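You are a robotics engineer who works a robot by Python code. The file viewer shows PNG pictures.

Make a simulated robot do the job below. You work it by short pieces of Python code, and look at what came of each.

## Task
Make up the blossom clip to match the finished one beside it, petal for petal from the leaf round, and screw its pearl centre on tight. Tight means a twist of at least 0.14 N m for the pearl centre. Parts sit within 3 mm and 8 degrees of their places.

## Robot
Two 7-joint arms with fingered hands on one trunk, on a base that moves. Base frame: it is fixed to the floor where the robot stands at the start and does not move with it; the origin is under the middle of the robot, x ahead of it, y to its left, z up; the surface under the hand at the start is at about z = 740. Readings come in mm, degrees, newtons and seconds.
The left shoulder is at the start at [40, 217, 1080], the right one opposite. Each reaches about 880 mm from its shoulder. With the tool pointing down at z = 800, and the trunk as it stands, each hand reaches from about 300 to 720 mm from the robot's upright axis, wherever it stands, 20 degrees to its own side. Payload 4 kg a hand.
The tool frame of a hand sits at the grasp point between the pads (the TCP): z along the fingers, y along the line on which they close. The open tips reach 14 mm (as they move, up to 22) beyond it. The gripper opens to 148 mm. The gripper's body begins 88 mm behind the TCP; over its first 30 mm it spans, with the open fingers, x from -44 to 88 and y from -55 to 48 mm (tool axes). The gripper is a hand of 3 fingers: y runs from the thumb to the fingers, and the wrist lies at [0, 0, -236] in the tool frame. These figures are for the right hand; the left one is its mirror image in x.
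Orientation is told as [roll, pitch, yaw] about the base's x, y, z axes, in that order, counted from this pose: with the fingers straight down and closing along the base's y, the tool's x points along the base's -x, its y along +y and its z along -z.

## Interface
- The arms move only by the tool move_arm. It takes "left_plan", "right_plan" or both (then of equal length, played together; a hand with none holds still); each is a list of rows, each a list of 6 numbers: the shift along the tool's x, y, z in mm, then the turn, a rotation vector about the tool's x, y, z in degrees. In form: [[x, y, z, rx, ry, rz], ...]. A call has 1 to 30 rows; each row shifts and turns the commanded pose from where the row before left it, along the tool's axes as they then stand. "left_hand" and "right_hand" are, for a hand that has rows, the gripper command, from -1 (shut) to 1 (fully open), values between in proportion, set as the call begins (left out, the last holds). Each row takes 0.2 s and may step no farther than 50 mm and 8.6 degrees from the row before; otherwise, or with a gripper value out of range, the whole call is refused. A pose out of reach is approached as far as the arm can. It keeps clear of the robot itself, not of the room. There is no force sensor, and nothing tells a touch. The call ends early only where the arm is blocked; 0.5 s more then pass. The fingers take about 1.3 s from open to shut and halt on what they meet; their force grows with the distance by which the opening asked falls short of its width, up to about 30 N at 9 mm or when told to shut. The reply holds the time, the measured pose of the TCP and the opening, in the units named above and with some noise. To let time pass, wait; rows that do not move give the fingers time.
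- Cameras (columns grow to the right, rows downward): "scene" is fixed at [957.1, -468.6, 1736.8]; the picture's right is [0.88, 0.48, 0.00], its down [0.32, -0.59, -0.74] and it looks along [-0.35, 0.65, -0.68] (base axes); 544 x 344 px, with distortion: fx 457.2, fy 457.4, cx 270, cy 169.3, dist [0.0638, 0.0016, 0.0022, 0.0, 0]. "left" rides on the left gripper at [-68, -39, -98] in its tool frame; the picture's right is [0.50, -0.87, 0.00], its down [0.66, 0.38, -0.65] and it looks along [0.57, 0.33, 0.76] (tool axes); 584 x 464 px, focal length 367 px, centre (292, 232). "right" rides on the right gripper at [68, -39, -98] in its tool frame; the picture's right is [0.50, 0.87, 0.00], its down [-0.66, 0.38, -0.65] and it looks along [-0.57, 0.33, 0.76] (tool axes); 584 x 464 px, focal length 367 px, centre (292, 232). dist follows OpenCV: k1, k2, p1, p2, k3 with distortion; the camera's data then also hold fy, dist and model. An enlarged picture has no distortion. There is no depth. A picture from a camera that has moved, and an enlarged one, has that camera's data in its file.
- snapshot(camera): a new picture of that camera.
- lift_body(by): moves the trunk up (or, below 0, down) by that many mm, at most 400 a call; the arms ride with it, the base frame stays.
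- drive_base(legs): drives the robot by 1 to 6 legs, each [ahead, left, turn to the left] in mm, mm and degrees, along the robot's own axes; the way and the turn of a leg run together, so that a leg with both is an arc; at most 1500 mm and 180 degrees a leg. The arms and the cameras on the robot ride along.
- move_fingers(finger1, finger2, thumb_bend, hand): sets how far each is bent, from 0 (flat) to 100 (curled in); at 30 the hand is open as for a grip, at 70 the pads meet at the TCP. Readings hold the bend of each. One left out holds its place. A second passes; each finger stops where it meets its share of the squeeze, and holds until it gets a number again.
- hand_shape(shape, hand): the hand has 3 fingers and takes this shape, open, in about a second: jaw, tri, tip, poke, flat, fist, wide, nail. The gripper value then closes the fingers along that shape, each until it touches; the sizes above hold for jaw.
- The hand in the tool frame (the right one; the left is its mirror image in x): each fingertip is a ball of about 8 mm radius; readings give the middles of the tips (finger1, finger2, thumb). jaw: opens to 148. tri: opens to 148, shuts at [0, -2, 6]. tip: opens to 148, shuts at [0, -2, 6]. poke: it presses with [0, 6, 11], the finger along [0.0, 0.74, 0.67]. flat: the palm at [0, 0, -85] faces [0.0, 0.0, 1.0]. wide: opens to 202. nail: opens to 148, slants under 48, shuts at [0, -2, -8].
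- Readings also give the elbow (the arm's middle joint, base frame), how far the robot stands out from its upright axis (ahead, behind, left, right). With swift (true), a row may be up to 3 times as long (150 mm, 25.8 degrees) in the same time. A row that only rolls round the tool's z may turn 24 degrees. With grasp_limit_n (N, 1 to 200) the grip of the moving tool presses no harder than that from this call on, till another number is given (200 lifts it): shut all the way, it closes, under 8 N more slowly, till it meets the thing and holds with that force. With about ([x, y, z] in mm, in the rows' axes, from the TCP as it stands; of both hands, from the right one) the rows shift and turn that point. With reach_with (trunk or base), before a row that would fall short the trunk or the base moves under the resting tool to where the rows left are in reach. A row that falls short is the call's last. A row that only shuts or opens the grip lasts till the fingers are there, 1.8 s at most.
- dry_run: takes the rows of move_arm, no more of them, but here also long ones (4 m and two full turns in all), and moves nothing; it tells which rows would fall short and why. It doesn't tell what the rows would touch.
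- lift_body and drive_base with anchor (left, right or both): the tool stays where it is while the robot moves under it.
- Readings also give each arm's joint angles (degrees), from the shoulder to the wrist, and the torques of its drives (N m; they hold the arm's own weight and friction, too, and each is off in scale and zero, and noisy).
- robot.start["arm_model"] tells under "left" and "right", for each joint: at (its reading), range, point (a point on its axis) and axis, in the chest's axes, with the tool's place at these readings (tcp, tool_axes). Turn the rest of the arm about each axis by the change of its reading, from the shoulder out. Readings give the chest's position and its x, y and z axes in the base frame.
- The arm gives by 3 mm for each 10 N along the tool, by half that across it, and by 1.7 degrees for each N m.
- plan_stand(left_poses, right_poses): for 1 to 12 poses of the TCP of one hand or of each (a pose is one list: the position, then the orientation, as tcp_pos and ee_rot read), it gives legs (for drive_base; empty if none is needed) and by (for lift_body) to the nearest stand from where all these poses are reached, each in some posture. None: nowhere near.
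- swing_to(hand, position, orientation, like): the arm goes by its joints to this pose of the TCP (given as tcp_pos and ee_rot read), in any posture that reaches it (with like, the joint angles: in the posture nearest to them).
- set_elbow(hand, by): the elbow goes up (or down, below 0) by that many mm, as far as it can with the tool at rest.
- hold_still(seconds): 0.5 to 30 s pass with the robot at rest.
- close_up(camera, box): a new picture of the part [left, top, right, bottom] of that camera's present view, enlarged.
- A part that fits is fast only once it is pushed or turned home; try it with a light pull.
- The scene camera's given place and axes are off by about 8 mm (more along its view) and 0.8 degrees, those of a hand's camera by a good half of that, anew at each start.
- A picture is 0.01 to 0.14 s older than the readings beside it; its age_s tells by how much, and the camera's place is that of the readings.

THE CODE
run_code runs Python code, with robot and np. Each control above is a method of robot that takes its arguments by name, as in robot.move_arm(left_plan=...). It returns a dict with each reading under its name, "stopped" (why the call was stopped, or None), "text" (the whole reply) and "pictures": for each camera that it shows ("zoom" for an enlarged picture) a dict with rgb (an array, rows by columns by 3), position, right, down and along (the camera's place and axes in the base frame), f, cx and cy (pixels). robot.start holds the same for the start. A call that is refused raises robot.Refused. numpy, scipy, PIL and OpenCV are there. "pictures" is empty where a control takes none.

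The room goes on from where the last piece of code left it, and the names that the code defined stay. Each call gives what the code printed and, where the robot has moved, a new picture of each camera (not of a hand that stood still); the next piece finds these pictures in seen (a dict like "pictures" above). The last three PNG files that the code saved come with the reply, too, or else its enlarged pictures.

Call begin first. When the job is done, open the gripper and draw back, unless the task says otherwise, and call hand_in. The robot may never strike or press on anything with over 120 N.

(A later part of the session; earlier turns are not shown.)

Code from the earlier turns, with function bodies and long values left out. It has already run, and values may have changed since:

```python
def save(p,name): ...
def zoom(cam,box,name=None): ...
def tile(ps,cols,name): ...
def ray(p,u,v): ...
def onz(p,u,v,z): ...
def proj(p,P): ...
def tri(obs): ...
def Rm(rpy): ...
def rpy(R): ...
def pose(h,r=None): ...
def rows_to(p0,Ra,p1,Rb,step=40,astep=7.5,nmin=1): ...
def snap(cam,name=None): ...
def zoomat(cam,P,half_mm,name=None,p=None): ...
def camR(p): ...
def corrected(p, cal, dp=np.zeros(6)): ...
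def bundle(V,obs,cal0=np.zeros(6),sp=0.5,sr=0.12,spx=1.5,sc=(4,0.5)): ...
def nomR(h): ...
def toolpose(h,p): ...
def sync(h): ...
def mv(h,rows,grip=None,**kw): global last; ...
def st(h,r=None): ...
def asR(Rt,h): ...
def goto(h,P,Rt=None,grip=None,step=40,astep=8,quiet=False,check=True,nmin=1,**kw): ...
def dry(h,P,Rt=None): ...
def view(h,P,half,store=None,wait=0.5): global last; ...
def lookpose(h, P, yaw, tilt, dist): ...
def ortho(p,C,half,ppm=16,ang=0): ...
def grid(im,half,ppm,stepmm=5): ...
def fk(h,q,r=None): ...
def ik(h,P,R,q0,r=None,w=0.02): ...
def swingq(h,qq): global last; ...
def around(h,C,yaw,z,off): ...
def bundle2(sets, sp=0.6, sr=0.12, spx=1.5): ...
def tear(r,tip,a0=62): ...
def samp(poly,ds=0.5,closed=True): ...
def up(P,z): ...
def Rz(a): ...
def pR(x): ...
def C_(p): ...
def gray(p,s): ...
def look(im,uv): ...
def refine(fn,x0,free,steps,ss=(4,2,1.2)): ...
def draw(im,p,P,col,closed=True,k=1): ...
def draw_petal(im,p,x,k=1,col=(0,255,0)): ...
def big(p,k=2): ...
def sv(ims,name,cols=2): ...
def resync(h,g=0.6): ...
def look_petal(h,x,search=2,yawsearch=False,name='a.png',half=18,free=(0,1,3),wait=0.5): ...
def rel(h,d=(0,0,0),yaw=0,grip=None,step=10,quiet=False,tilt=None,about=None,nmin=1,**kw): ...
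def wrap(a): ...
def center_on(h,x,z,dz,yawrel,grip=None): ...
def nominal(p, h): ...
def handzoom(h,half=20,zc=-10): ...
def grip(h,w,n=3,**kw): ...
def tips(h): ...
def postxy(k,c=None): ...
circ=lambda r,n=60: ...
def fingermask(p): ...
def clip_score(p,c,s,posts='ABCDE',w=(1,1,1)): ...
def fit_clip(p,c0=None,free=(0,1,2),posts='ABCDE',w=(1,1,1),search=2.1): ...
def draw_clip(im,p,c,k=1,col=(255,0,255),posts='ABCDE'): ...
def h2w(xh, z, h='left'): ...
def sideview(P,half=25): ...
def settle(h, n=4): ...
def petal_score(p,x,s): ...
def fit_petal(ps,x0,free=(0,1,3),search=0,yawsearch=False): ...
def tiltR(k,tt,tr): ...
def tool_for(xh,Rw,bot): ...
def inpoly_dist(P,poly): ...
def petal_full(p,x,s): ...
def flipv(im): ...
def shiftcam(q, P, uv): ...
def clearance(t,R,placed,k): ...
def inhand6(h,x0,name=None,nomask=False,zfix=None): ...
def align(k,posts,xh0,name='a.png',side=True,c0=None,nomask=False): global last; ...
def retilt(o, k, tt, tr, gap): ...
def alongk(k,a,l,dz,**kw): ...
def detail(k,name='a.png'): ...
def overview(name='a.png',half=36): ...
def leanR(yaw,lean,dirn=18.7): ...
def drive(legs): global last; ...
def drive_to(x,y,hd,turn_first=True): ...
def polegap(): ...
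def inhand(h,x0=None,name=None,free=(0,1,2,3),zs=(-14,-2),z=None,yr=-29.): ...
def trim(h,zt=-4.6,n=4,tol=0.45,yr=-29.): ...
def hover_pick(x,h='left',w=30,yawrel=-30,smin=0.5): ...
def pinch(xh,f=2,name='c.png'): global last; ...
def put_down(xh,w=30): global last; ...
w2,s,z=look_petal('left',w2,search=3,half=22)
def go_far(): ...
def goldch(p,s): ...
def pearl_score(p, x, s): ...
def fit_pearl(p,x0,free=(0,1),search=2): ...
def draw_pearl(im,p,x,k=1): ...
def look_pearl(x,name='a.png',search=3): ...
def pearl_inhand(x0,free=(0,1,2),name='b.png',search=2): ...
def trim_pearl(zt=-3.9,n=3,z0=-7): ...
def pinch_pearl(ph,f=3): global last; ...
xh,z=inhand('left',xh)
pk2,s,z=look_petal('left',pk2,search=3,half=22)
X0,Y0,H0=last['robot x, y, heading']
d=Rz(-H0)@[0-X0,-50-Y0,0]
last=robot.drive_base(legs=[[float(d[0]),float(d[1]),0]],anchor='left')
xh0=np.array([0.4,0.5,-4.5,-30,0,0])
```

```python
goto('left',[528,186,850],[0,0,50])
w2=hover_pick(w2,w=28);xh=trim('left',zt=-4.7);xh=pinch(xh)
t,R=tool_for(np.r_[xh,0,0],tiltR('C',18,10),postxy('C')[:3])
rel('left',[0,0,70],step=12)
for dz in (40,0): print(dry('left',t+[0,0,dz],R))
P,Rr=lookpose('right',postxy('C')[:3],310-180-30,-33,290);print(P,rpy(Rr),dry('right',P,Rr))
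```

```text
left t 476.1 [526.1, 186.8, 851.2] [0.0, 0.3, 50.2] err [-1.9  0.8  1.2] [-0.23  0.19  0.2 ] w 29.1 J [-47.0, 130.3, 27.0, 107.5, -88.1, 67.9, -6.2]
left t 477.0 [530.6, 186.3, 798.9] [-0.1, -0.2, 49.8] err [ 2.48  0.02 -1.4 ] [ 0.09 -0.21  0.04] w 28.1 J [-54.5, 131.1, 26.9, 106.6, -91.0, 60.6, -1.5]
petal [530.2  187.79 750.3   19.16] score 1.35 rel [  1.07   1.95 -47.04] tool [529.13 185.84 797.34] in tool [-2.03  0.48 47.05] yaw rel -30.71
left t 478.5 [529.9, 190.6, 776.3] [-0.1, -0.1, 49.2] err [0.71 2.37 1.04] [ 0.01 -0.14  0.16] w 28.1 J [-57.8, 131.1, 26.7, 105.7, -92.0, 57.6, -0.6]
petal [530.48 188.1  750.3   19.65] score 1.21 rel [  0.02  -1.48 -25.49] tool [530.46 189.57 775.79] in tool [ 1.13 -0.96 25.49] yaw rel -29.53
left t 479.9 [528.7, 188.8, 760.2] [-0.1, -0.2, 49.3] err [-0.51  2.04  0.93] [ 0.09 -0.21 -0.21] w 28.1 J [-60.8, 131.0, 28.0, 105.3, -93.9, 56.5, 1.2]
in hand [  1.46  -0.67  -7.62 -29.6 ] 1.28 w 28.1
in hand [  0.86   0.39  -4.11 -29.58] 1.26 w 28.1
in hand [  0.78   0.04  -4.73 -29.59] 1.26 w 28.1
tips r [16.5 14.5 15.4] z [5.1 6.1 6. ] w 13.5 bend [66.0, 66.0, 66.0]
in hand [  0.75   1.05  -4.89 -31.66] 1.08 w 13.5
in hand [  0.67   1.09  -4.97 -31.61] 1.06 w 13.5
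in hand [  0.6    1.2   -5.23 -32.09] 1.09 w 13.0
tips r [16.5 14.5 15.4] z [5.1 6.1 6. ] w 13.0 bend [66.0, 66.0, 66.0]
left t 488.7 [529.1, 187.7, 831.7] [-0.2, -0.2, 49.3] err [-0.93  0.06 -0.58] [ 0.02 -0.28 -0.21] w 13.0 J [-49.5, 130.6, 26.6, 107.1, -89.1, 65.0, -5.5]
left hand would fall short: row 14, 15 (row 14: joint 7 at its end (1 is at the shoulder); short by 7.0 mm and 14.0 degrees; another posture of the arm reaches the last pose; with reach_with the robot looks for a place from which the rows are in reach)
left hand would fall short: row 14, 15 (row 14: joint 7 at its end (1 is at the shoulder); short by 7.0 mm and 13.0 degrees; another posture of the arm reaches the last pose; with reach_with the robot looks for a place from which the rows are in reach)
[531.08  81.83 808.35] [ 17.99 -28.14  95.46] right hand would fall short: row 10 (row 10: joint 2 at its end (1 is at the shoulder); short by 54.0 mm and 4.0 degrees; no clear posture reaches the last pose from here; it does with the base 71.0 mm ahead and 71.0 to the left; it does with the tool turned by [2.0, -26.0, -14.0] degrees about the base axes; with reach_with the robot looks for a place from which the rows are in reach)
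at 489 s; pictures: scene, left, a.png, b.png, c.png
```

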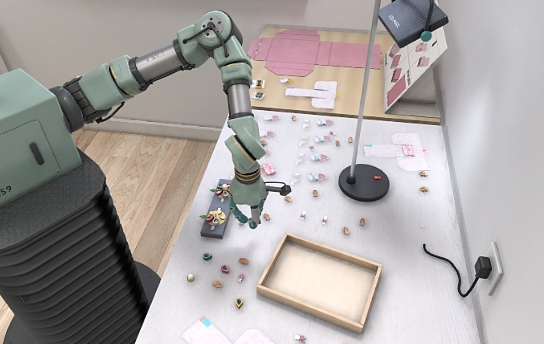

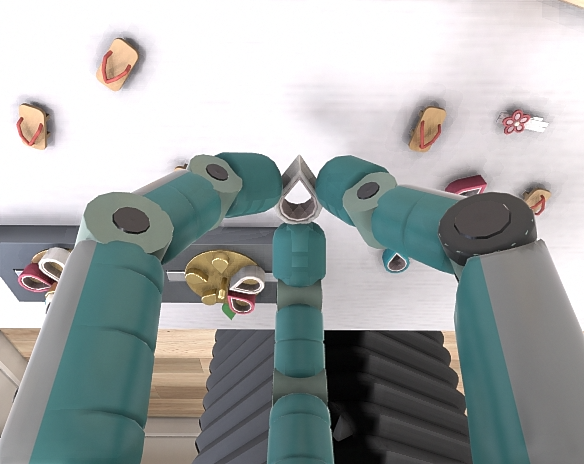

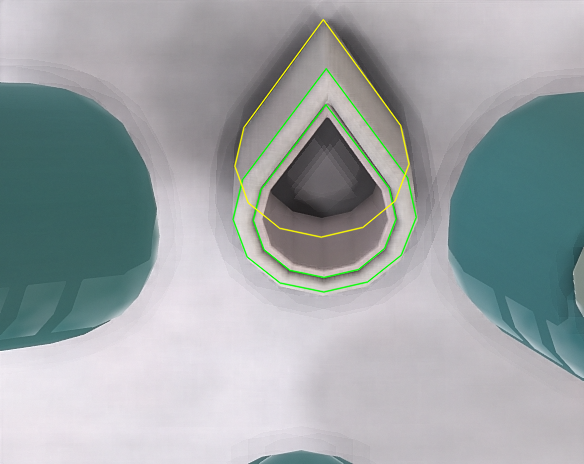

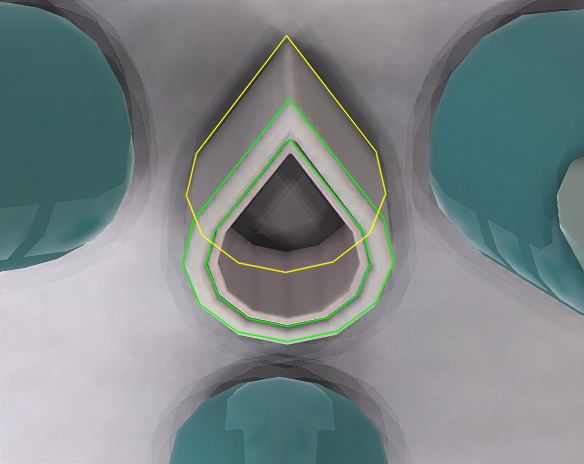

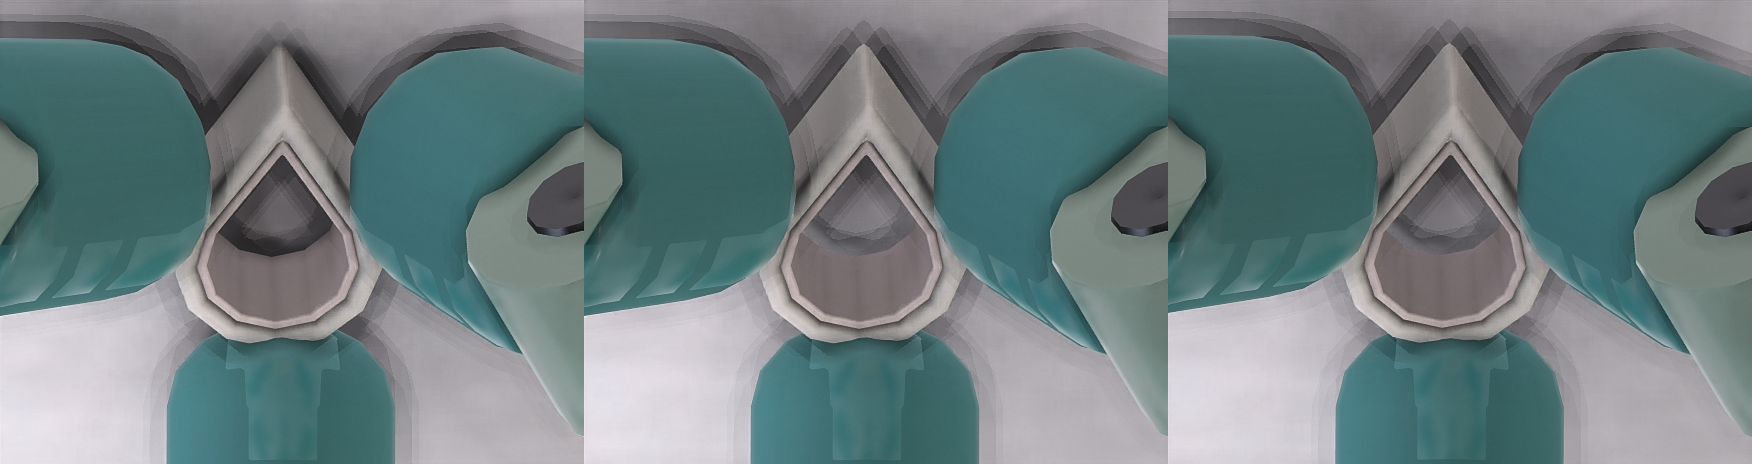

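```python
last=robot.lift_body(by=-70,anchor='left');sync('left');sync('right');st('left')
goto('left',[480,195,835],[0,0,140],step=20)
xh,z=inhand6('left',xh,zfix=-4.8,name='b.png');ZF=-4.8
t,R=tool_for(xh,tiltR('C',18,10),postxy('C')[:3])
for dz in (40,0): print(dry('left',t+[0,0,dz],R))
print(clearance(t,R,'AB','C'))
for d in (260,275,290,300):
    P,Rr=lookpose('right',postxy('C')[:3],d-180-30,-33,300);print(d,P,dry('right',P,Rr)[:150])
```

```text
left t 490.4 [529.2, 187.5, 832.2] [-0.1, -0.2, 49.3] err [0. 0. 0.] [0. 0. 0.] w 13.0 J [-40.7, 130.8, 27.3, 106.0, -85.7, 74.9, -12.6]
left t 493.1 [479.0, 197.0, 835.6] [0.1, -0.1, 140.4] err [-1.   2.   0.6] [-0.01  0.14  0.4 ] w 13.0 J [-32.5, 127.9, 21.8, 117.1, -87.8, 73.7, 84.5]
in hand [  1.01   1.08  -4.8  -32.87   1.79   1.76] 1.31 w 13.0
every row is in reach
every row is in reach
[('B', 1.3), ('holder', 3.1), ('D', 1.9)]
260 [399.43  37.35 811.15] every row is in reach
275 [443.48  35.49 811.15] every row is in reach
290 [486.5   45.09 811.15] every row is in reach
300 [513.17  57.56 811.15] every row is in reach
at 493 s; pictures: scene, right, left, b.png
```

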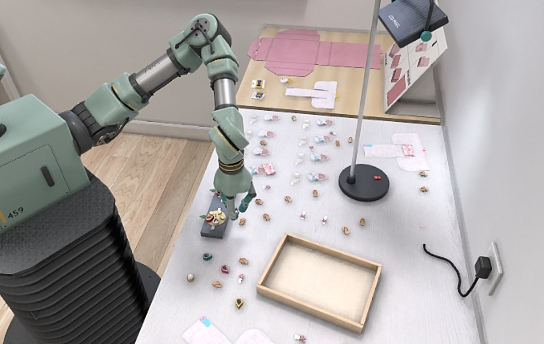

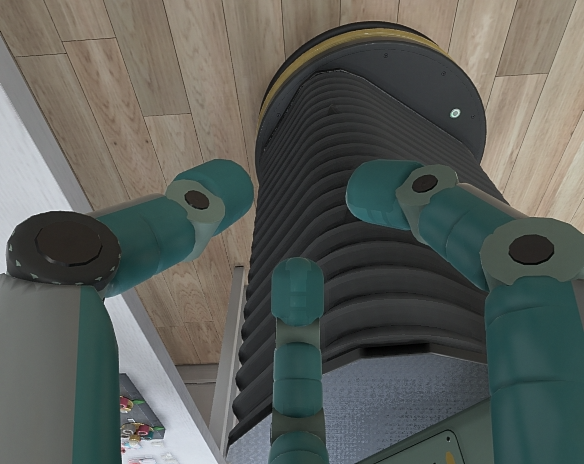

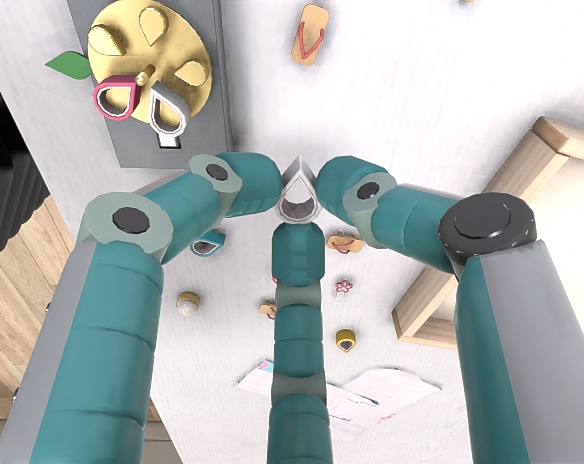

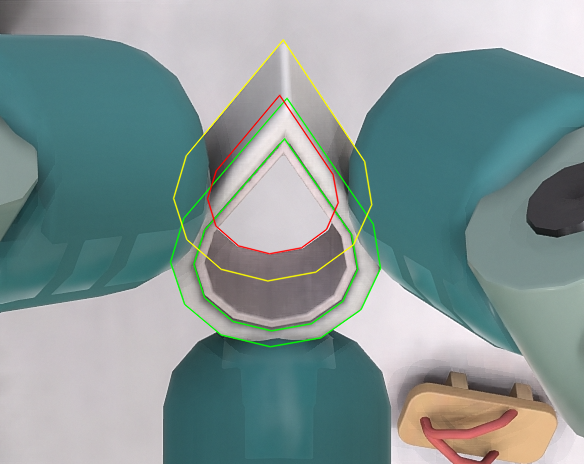

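```python
P,Rr=lookpose('right',postxy('C')[:3],302-180-30,-33,300)
goto('right',P+[20,-60,70],Rr,-0.3);goto('right',P,Rr,step=15)
def approach(k,tt,tr,xh):
    resync('left')
    t,R=tool_for(xh,tiltR(k,tt,tr),postxy(k)[:3]+[0,0,45]);goto('left',t,R,step=20);resync('left',0.5)
    t,R=tool_for(xh,tiltR(k,tt,tr),postxy(k)[:3]+[0,0,22]);goto('left',t,R,step=10);resync('left',0.4)
    t,R=tool_for(xh,tiltR(k,tt,tr),postxy(k)[:3]+[0,0,10]);goto('left',t,R,step=5)
approach('C',18,10,xh)
o=align('C','DE',xh)
```

```text
Traceback (most recent call last):
  File "code89", line 2, in <module>
    goto('right',P+[20,-60,70],Rr,-0.3);goto('right',P,Rr,step=15)
    ~~~~^^^^^^^^^^^^^^^^^^^^^^^^^^^^^^^
  File "code11", line 30, in goto
    if not t.startswith('every'): raise RuntimeError(t)
                                  ^^^^^^^^^^^^^^^^^^^^^
RuntimeError: right hand would fall short: row 12 (row 12: joint 2 at its end (1 is at the shoulder); short by 6.0 mm and 0.0 degrees; no clear posture reaches the last pose from here; it does with the base 100.0 mm ahead and 0.0 to the left; it does with the tool turned by [-1.0, -13.0, -7.0] degrees about the base axes; with reach_with the robot looks for a place from which the rows are in reach)
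right fingertips at the last pose, as now bent (base frame): [[523.0, -18.0, 869.0], [525.0, 21.0, 890.0], [561.0, 6.0, 869.0]]
at 493 s; pictures: scene
```

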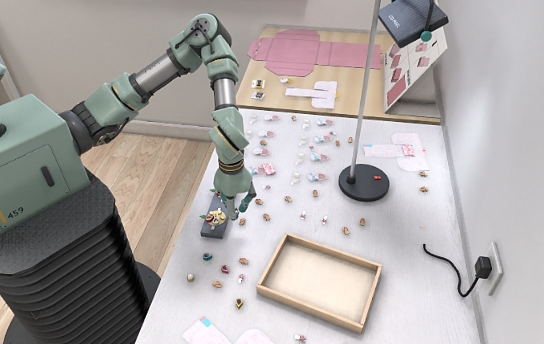

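```python
P,Rr=lookpose('right',postxy('C')[:3],298-180-30,-33,300)
goto('right',P+[-30,-60,60],Rr,-0.3);goto('right',P,Rr,step=15)
def approach(k,tt,tr,xh):
    resync('left')
    t,R=tool_for(xh,tiltR(k,tt,tr),postxy(k)[:3]+[0,0,45]);goto('left',t,R,step=20);resync('left',0.5)
    t,R=tool_for(xh,tiltR(k,tt,tr),postxy(k)[:3]+[0,0,22]);goto('left',t,R,step=10);resync('left',0.4)
    t,R=tool_for(xh,tiltR(k,tt,tr),postxy(k)[:3]+[0,0,10]);goto('left',t,R,step=5)
approach('C',18,10,xh)
o=align('C','DE',xh)
```

```text
right t 496.3 [479.1, -1.9, 872.6] [18.1, -28.0, 83.2] err [1.09 3.4  1.45] [-0.13  0.11 -0.2 ] w 51.6 J [90.0, -3.6, -75.8, 63.6, -100.8, 107.3, 22.1]
right t 498.1 [507.3, 56.7, 812.0] [18.1, -28.0, 83.2] err [-0.71  2.    0.85] [-0.13  0.11 -0.2 ] w 51.6 J [86.7, -16.7, -79.8, 42.3, -101.4, 104.0, 12.8]
left t 501.0 [431.6, 211.8, 825.7] [-3.3, -22.7, -128.2] err [-0.47  2.75  0.35] [-0.28  0.28  0.07] w 14.4 J [-29.5, 120.2, 13.2, 110.6, -68.4, 79.6, 150.8]
left t 502.1 [432.8, 207.2, 804.3] [-3.1, -22.1, -128.5] err [ 0.73 -1.85  1.95] [ 0.08 -0.24 -0.15] w 14.4 J [-33.1, 120.3, 13.9, 111.2, -68.7, 75.4, 152.5]
left t 503.0 [433.7, 209.1, 789.1] [-3.1, -22.1, -128.4] err [ 1.63  0.05 -1.25] [ 0.08 -0.24 -0.05] w 14.2 J [-35.2, 120.1, 13.9, 111.1, -68.9, 73.3, 152.9]
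in hand [  0.67   1.09  -4.8  -32.86  -0.18  -1.77] 1.38 w 14.2
clip [409.44 197.72 766.99  18.5 ] 0.62 | post - petal bottom [-0.25 -0.04 -9.01] (along tip, left) [ 0.25 -0.04] yaw 2.43 tilt(tr,-tt) [  9.89 -21.81]
at 504 s; pictures: scene, right, left, a.png
```

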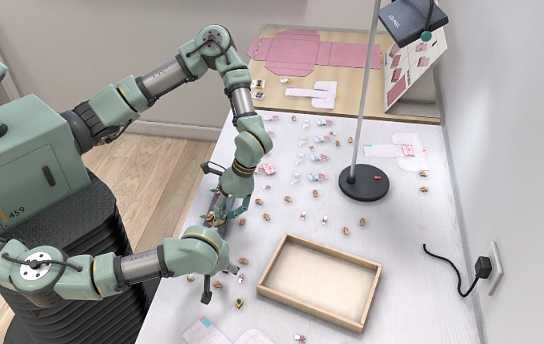

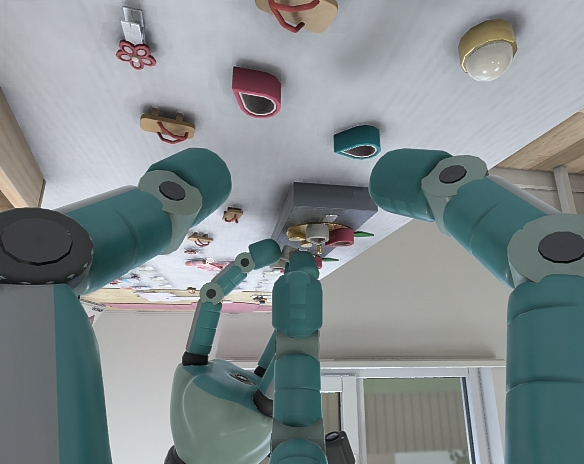

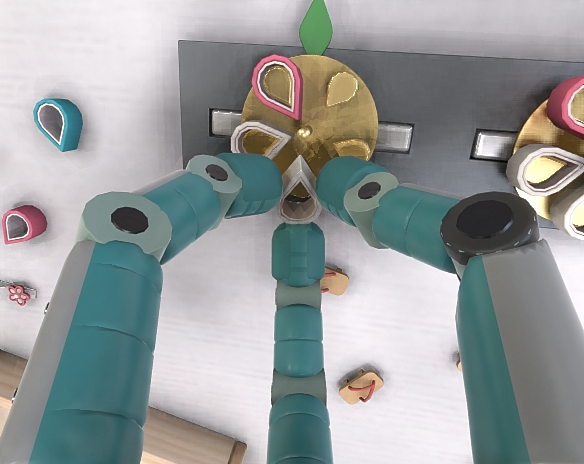

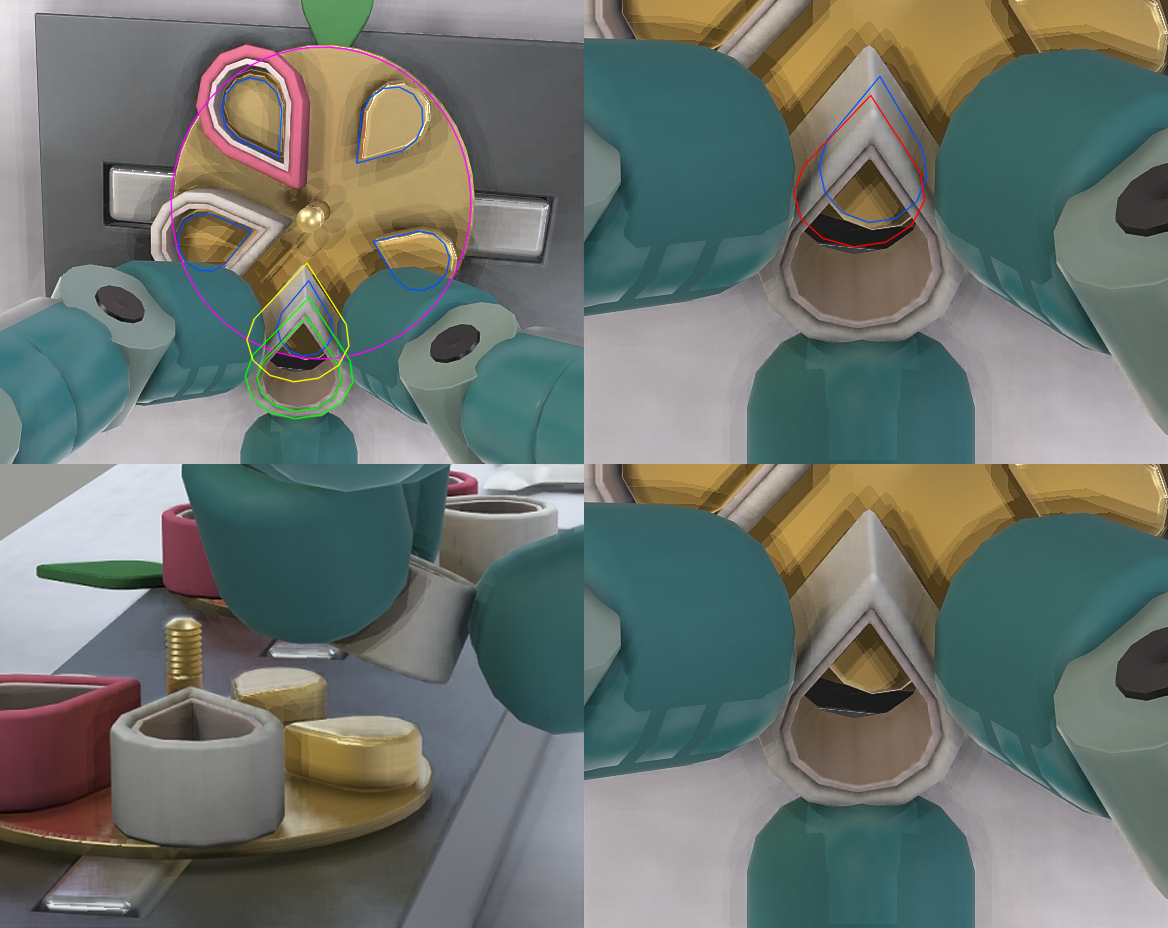

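```python
rel('left',[0,0,-5.5],2.0,step=1.5,about=[0,0,15])
o=align('C','DE',o['xh'],name='b.png');detail('C')
```

```text
left t 504.8 [433.2, 208.3, 782.7] [-3.2, -22.3, -126.4] err [ 1.27 -0.89 -2.15] [-0.02 -0.04 -0.09] w 14.2 J [-35.7, 119.5, 13.5, 111.2, -68.7, 71.9, 154.9]
in hand [  0.91   1.05  -4.8  -33.02   2.83   1.35] 1.33 w 14.8
clip [409.64 197.47 766.68  18.5 ] 0.64 | post - petal bottom [-1.07  0.09 -2.77] (along tip, left) [ 0.98 -0.42] yaw -0.15 tilt(tr,-tt) [ 11.57 -17.5 ]
at 505 s; pictures: scene, left, b.png, a.png
```

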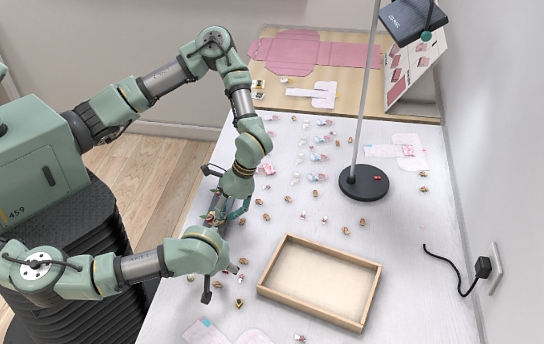

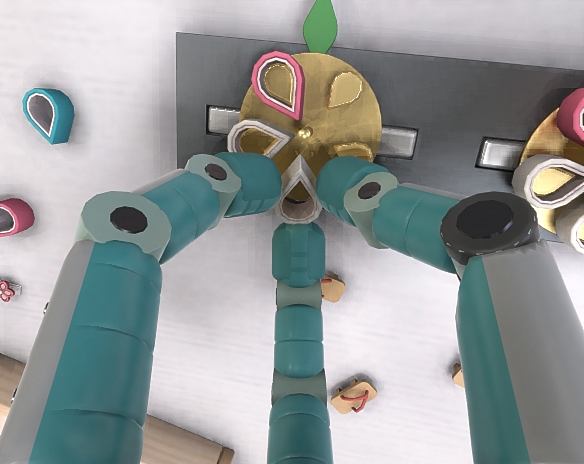

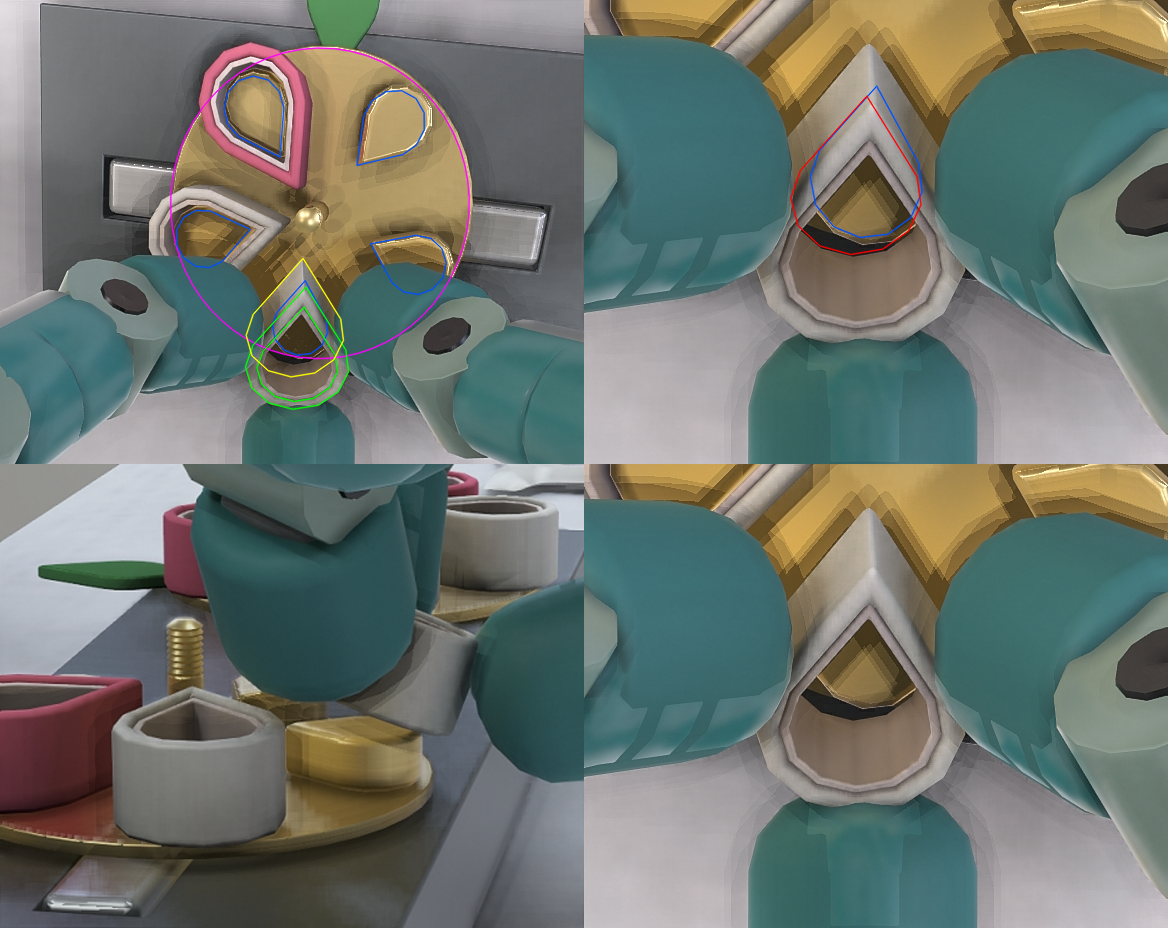

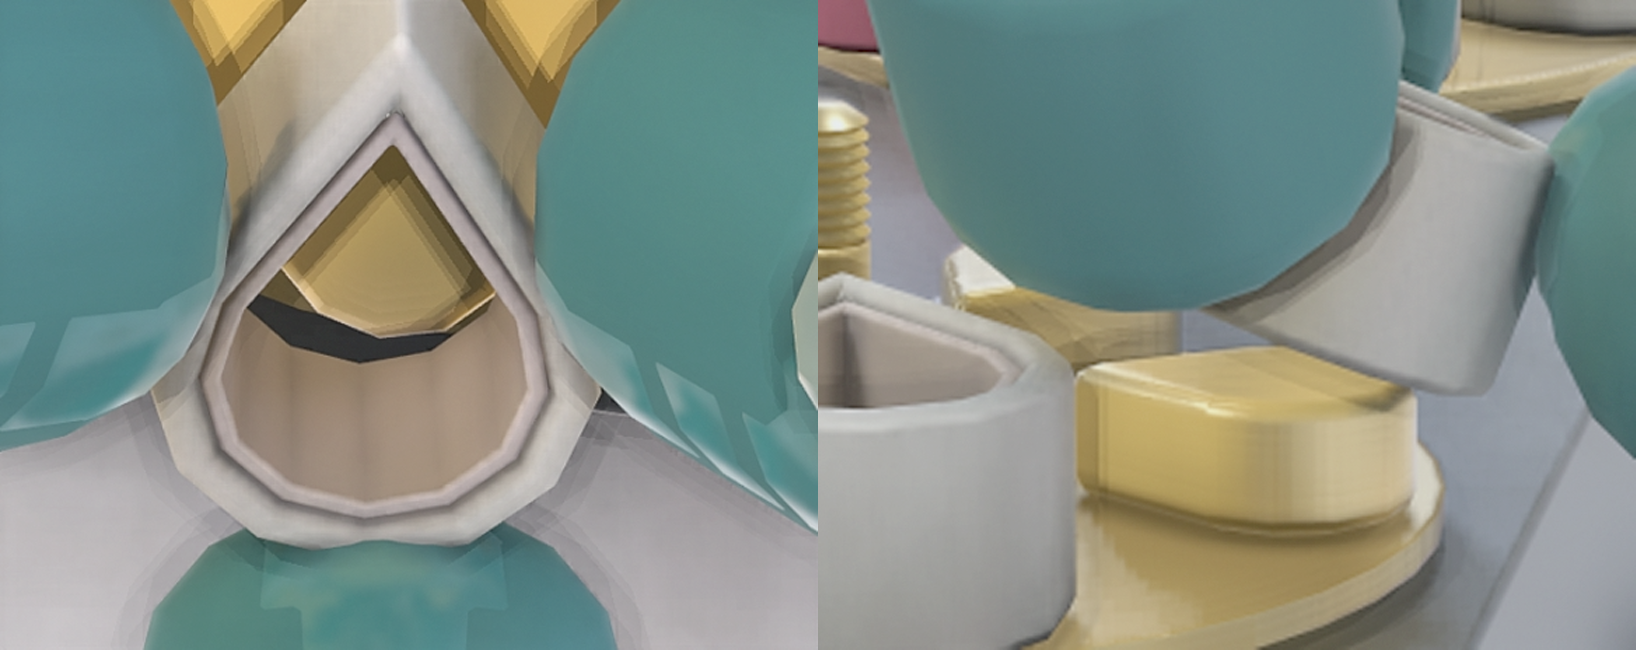

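```python
alongk('C',0.0,-0.6,-3.0,step=0.8)
last=robot.hold_still(seconds=0.5);detail('C');tips('left')
```

```text
left t 506.3 [433.4, 209.5, 780.7] [-3.2, -22.4, -126.4] err [ 1.66 -0.26 -1.15] [-0.1   0.02 -0.09] w 15.9 J [-36.1, 119.6, 13.6, 111.3, -68.7, 71.4, 155.1]
tips r [16.5  14.84 15.3 ] z [5.1 5.6 5. ] w 16.0 bend [66.0, 66.0, 65.0]
at 507 s; pictures: scene, a.png
```

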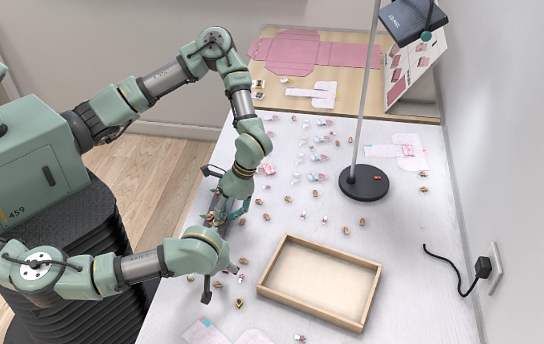

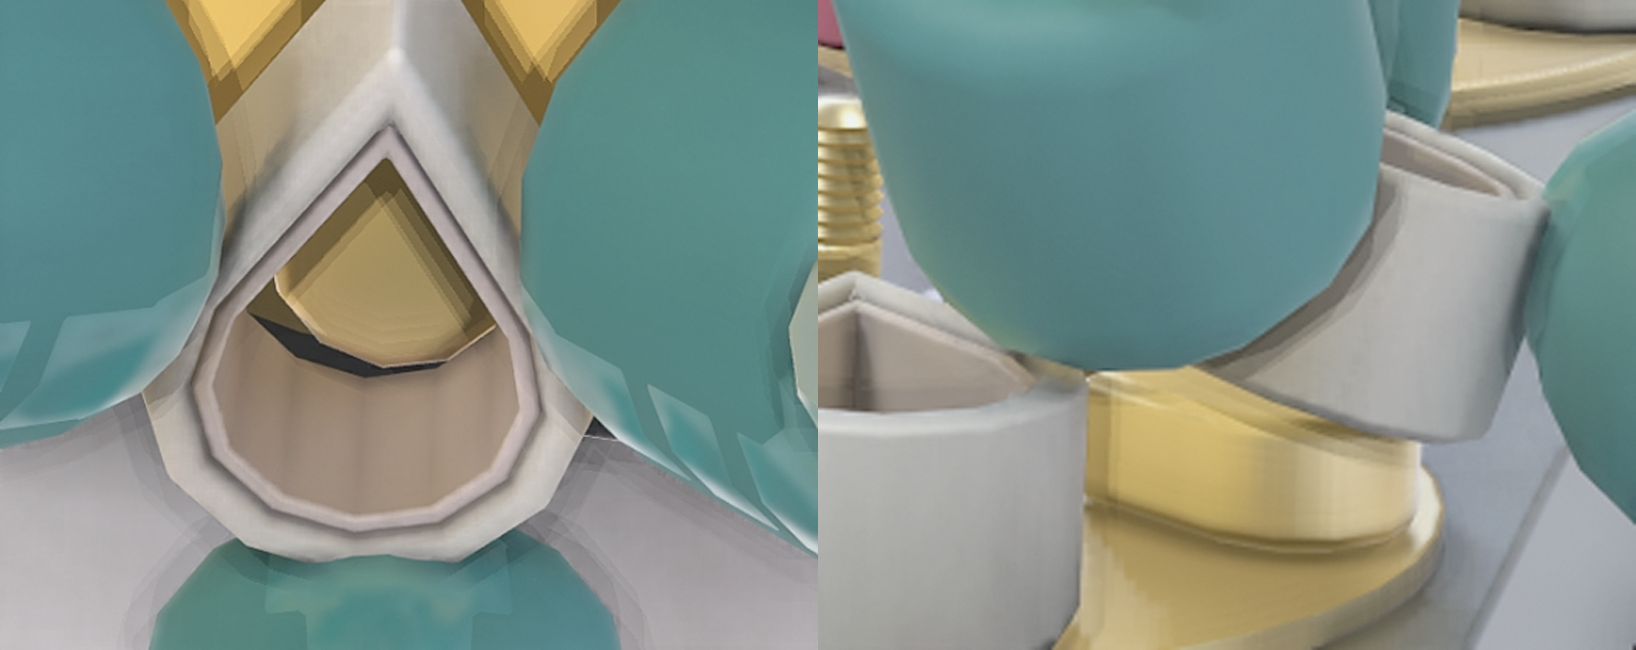

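```python
alongk('C',0.0,-0.3,1.8,step=1);alongk('C',0.0,-1.0,0,step=1)
last=robot.hold_still(seconds=0.5);detail('C');tips('left')
```

```text
left t 507.4 [432.1, 208.0, 782.1] [-3.1, -22.4, -126.3] err [ 0.46 -2.05 -1.55] [-0.16 -0.05  0.05] w 14.5 J [-35.8, 119.5, 13.4, 111.4, -68.8, 71.5, 155.1]
left t 507.9 [432.9, 210.5, 782.2] [-3.3, -22.5, -126.4] err [ 1.57 -0.49 -1.45] [-0.13  0.15 -0.13] w 14.4 J [-35.5, 119.4, 13.3, 111.4, -68.9, 71.7, 154.9]
tips r [16.5  15.16 15.71] z [5.1 6.  5.4] w 14.4 bend [65.0, 66.0, 66.0]
at 508 s; pictures: scene, a.png
```

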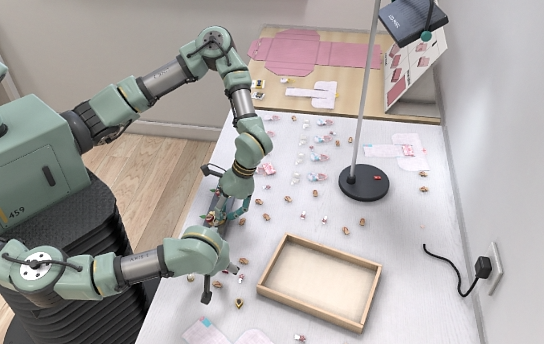

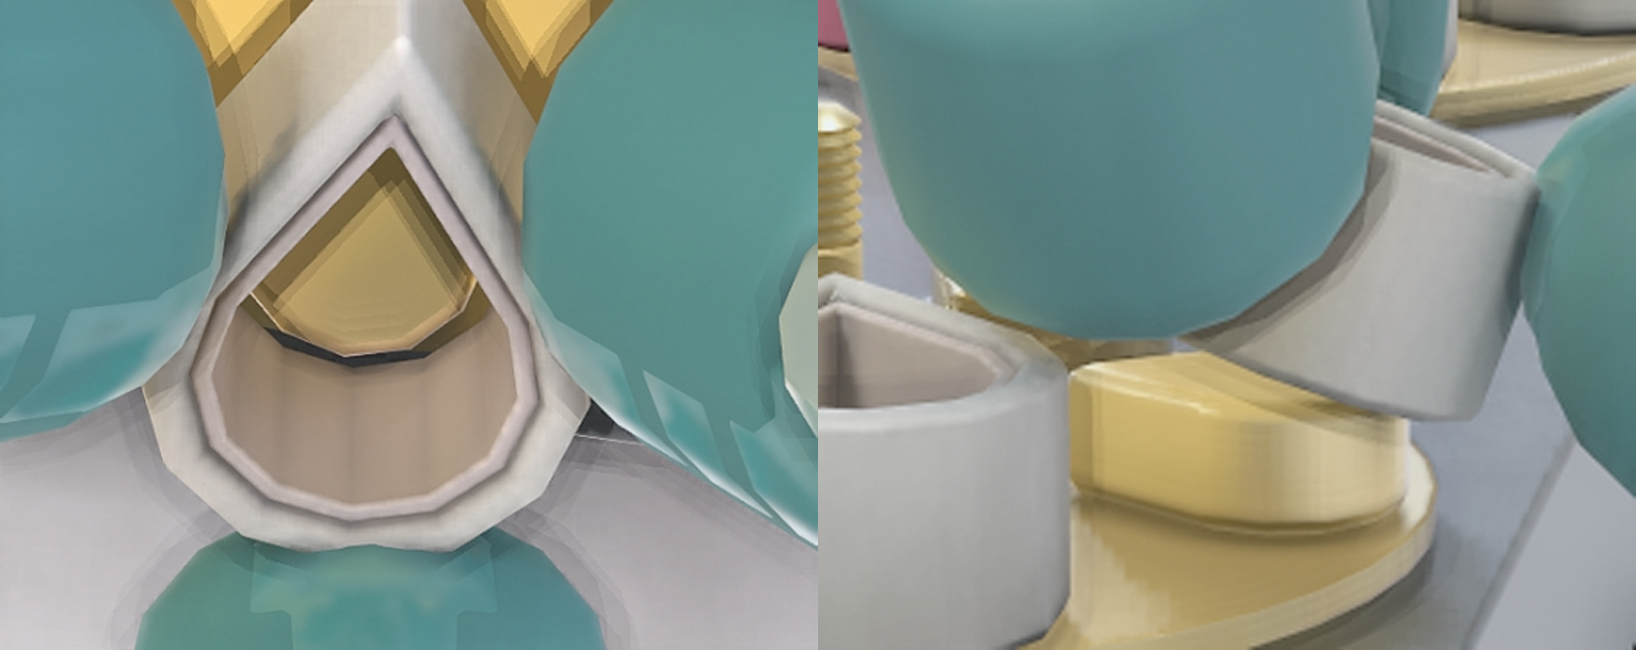

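```python
alongk('C',0.0,0.1,-2.3,step=0.8)
last=robot.hold_still(seconds=0.5);detail('C');tips('left')
```

```text
left t 509.4 [431.1, 209.6, 780.3] [-3.2, -22.4, -126.3] err [-0.26 -1.3  -1.05] [-0.1   0.02  0.01] w 14.4 J [-35.9, 119.3, 13.2, 111.5, -68.9, 71.4, 155.0]
tips r [15.32 15.23 15.71] z [5.4 5.9 5.4] w 14.4 bend [66.0, 66.0, 66.0]
at 510 s; pictures: scene, a.png
```

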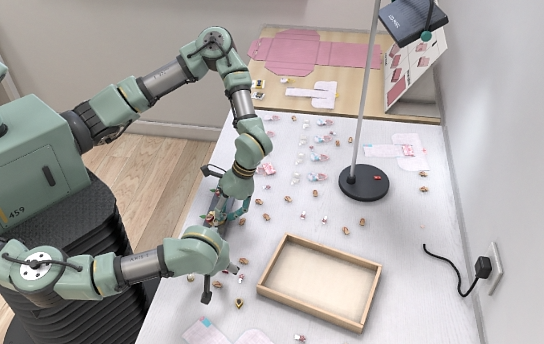

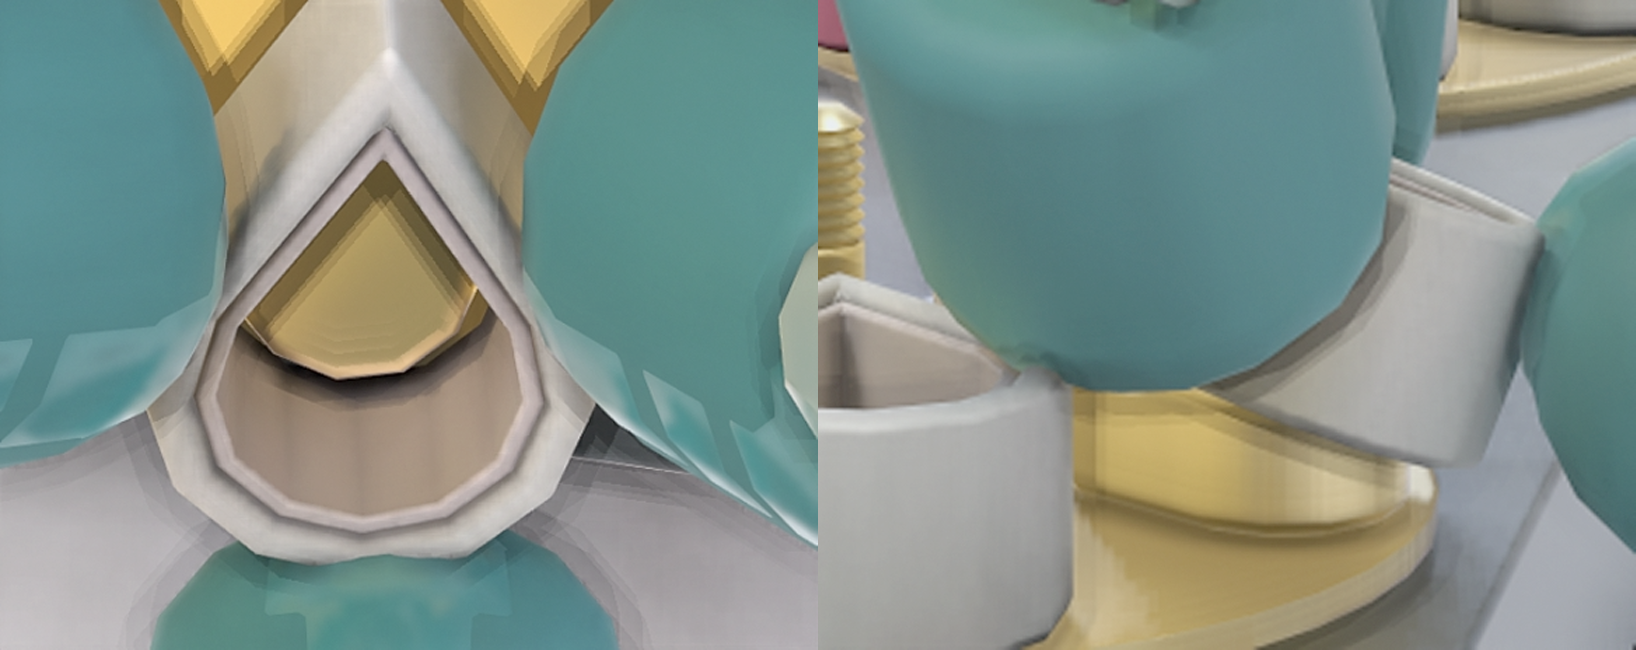

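```python
alongk('C',0.2,0.7,0,step=0.8)
last=robot.hold_still(seconds=0.5);detail('C','c.png')
grip('left',24,n=6);tips('left');detail('C','b.png')
rel('left',[0,0,20],step=4);z=overview()
```

```text
left t 510.2 [431.4, 209.5, 780.3] [-3.2, -22.3, -126.5] err [ 0.01 -0.67 -1.05] [-0.02 -0.04 -0.19] w 14.4 J [-35.9, 119.3, 13.3, 111.4, -68.9, 71.3, 155.0]
tips r [19.76 19.92 20.1 ] z [6.2 6.  5.7] w 24.0 bend [63.0, 63.0, 63.0]
left t 514.1 [431.4, 210.7, 801.9] [-3.1, -22.4, -126.4] err [0.01 0.53 0.55] [-0.16 -0.05 -0.05] w 24.0 J [-32.2, 119.0, 13.3, 111.6, -69.4, 75.4, 154.5]
at 515 s; pictures: scene, left, c.png, b.png, a.png
```

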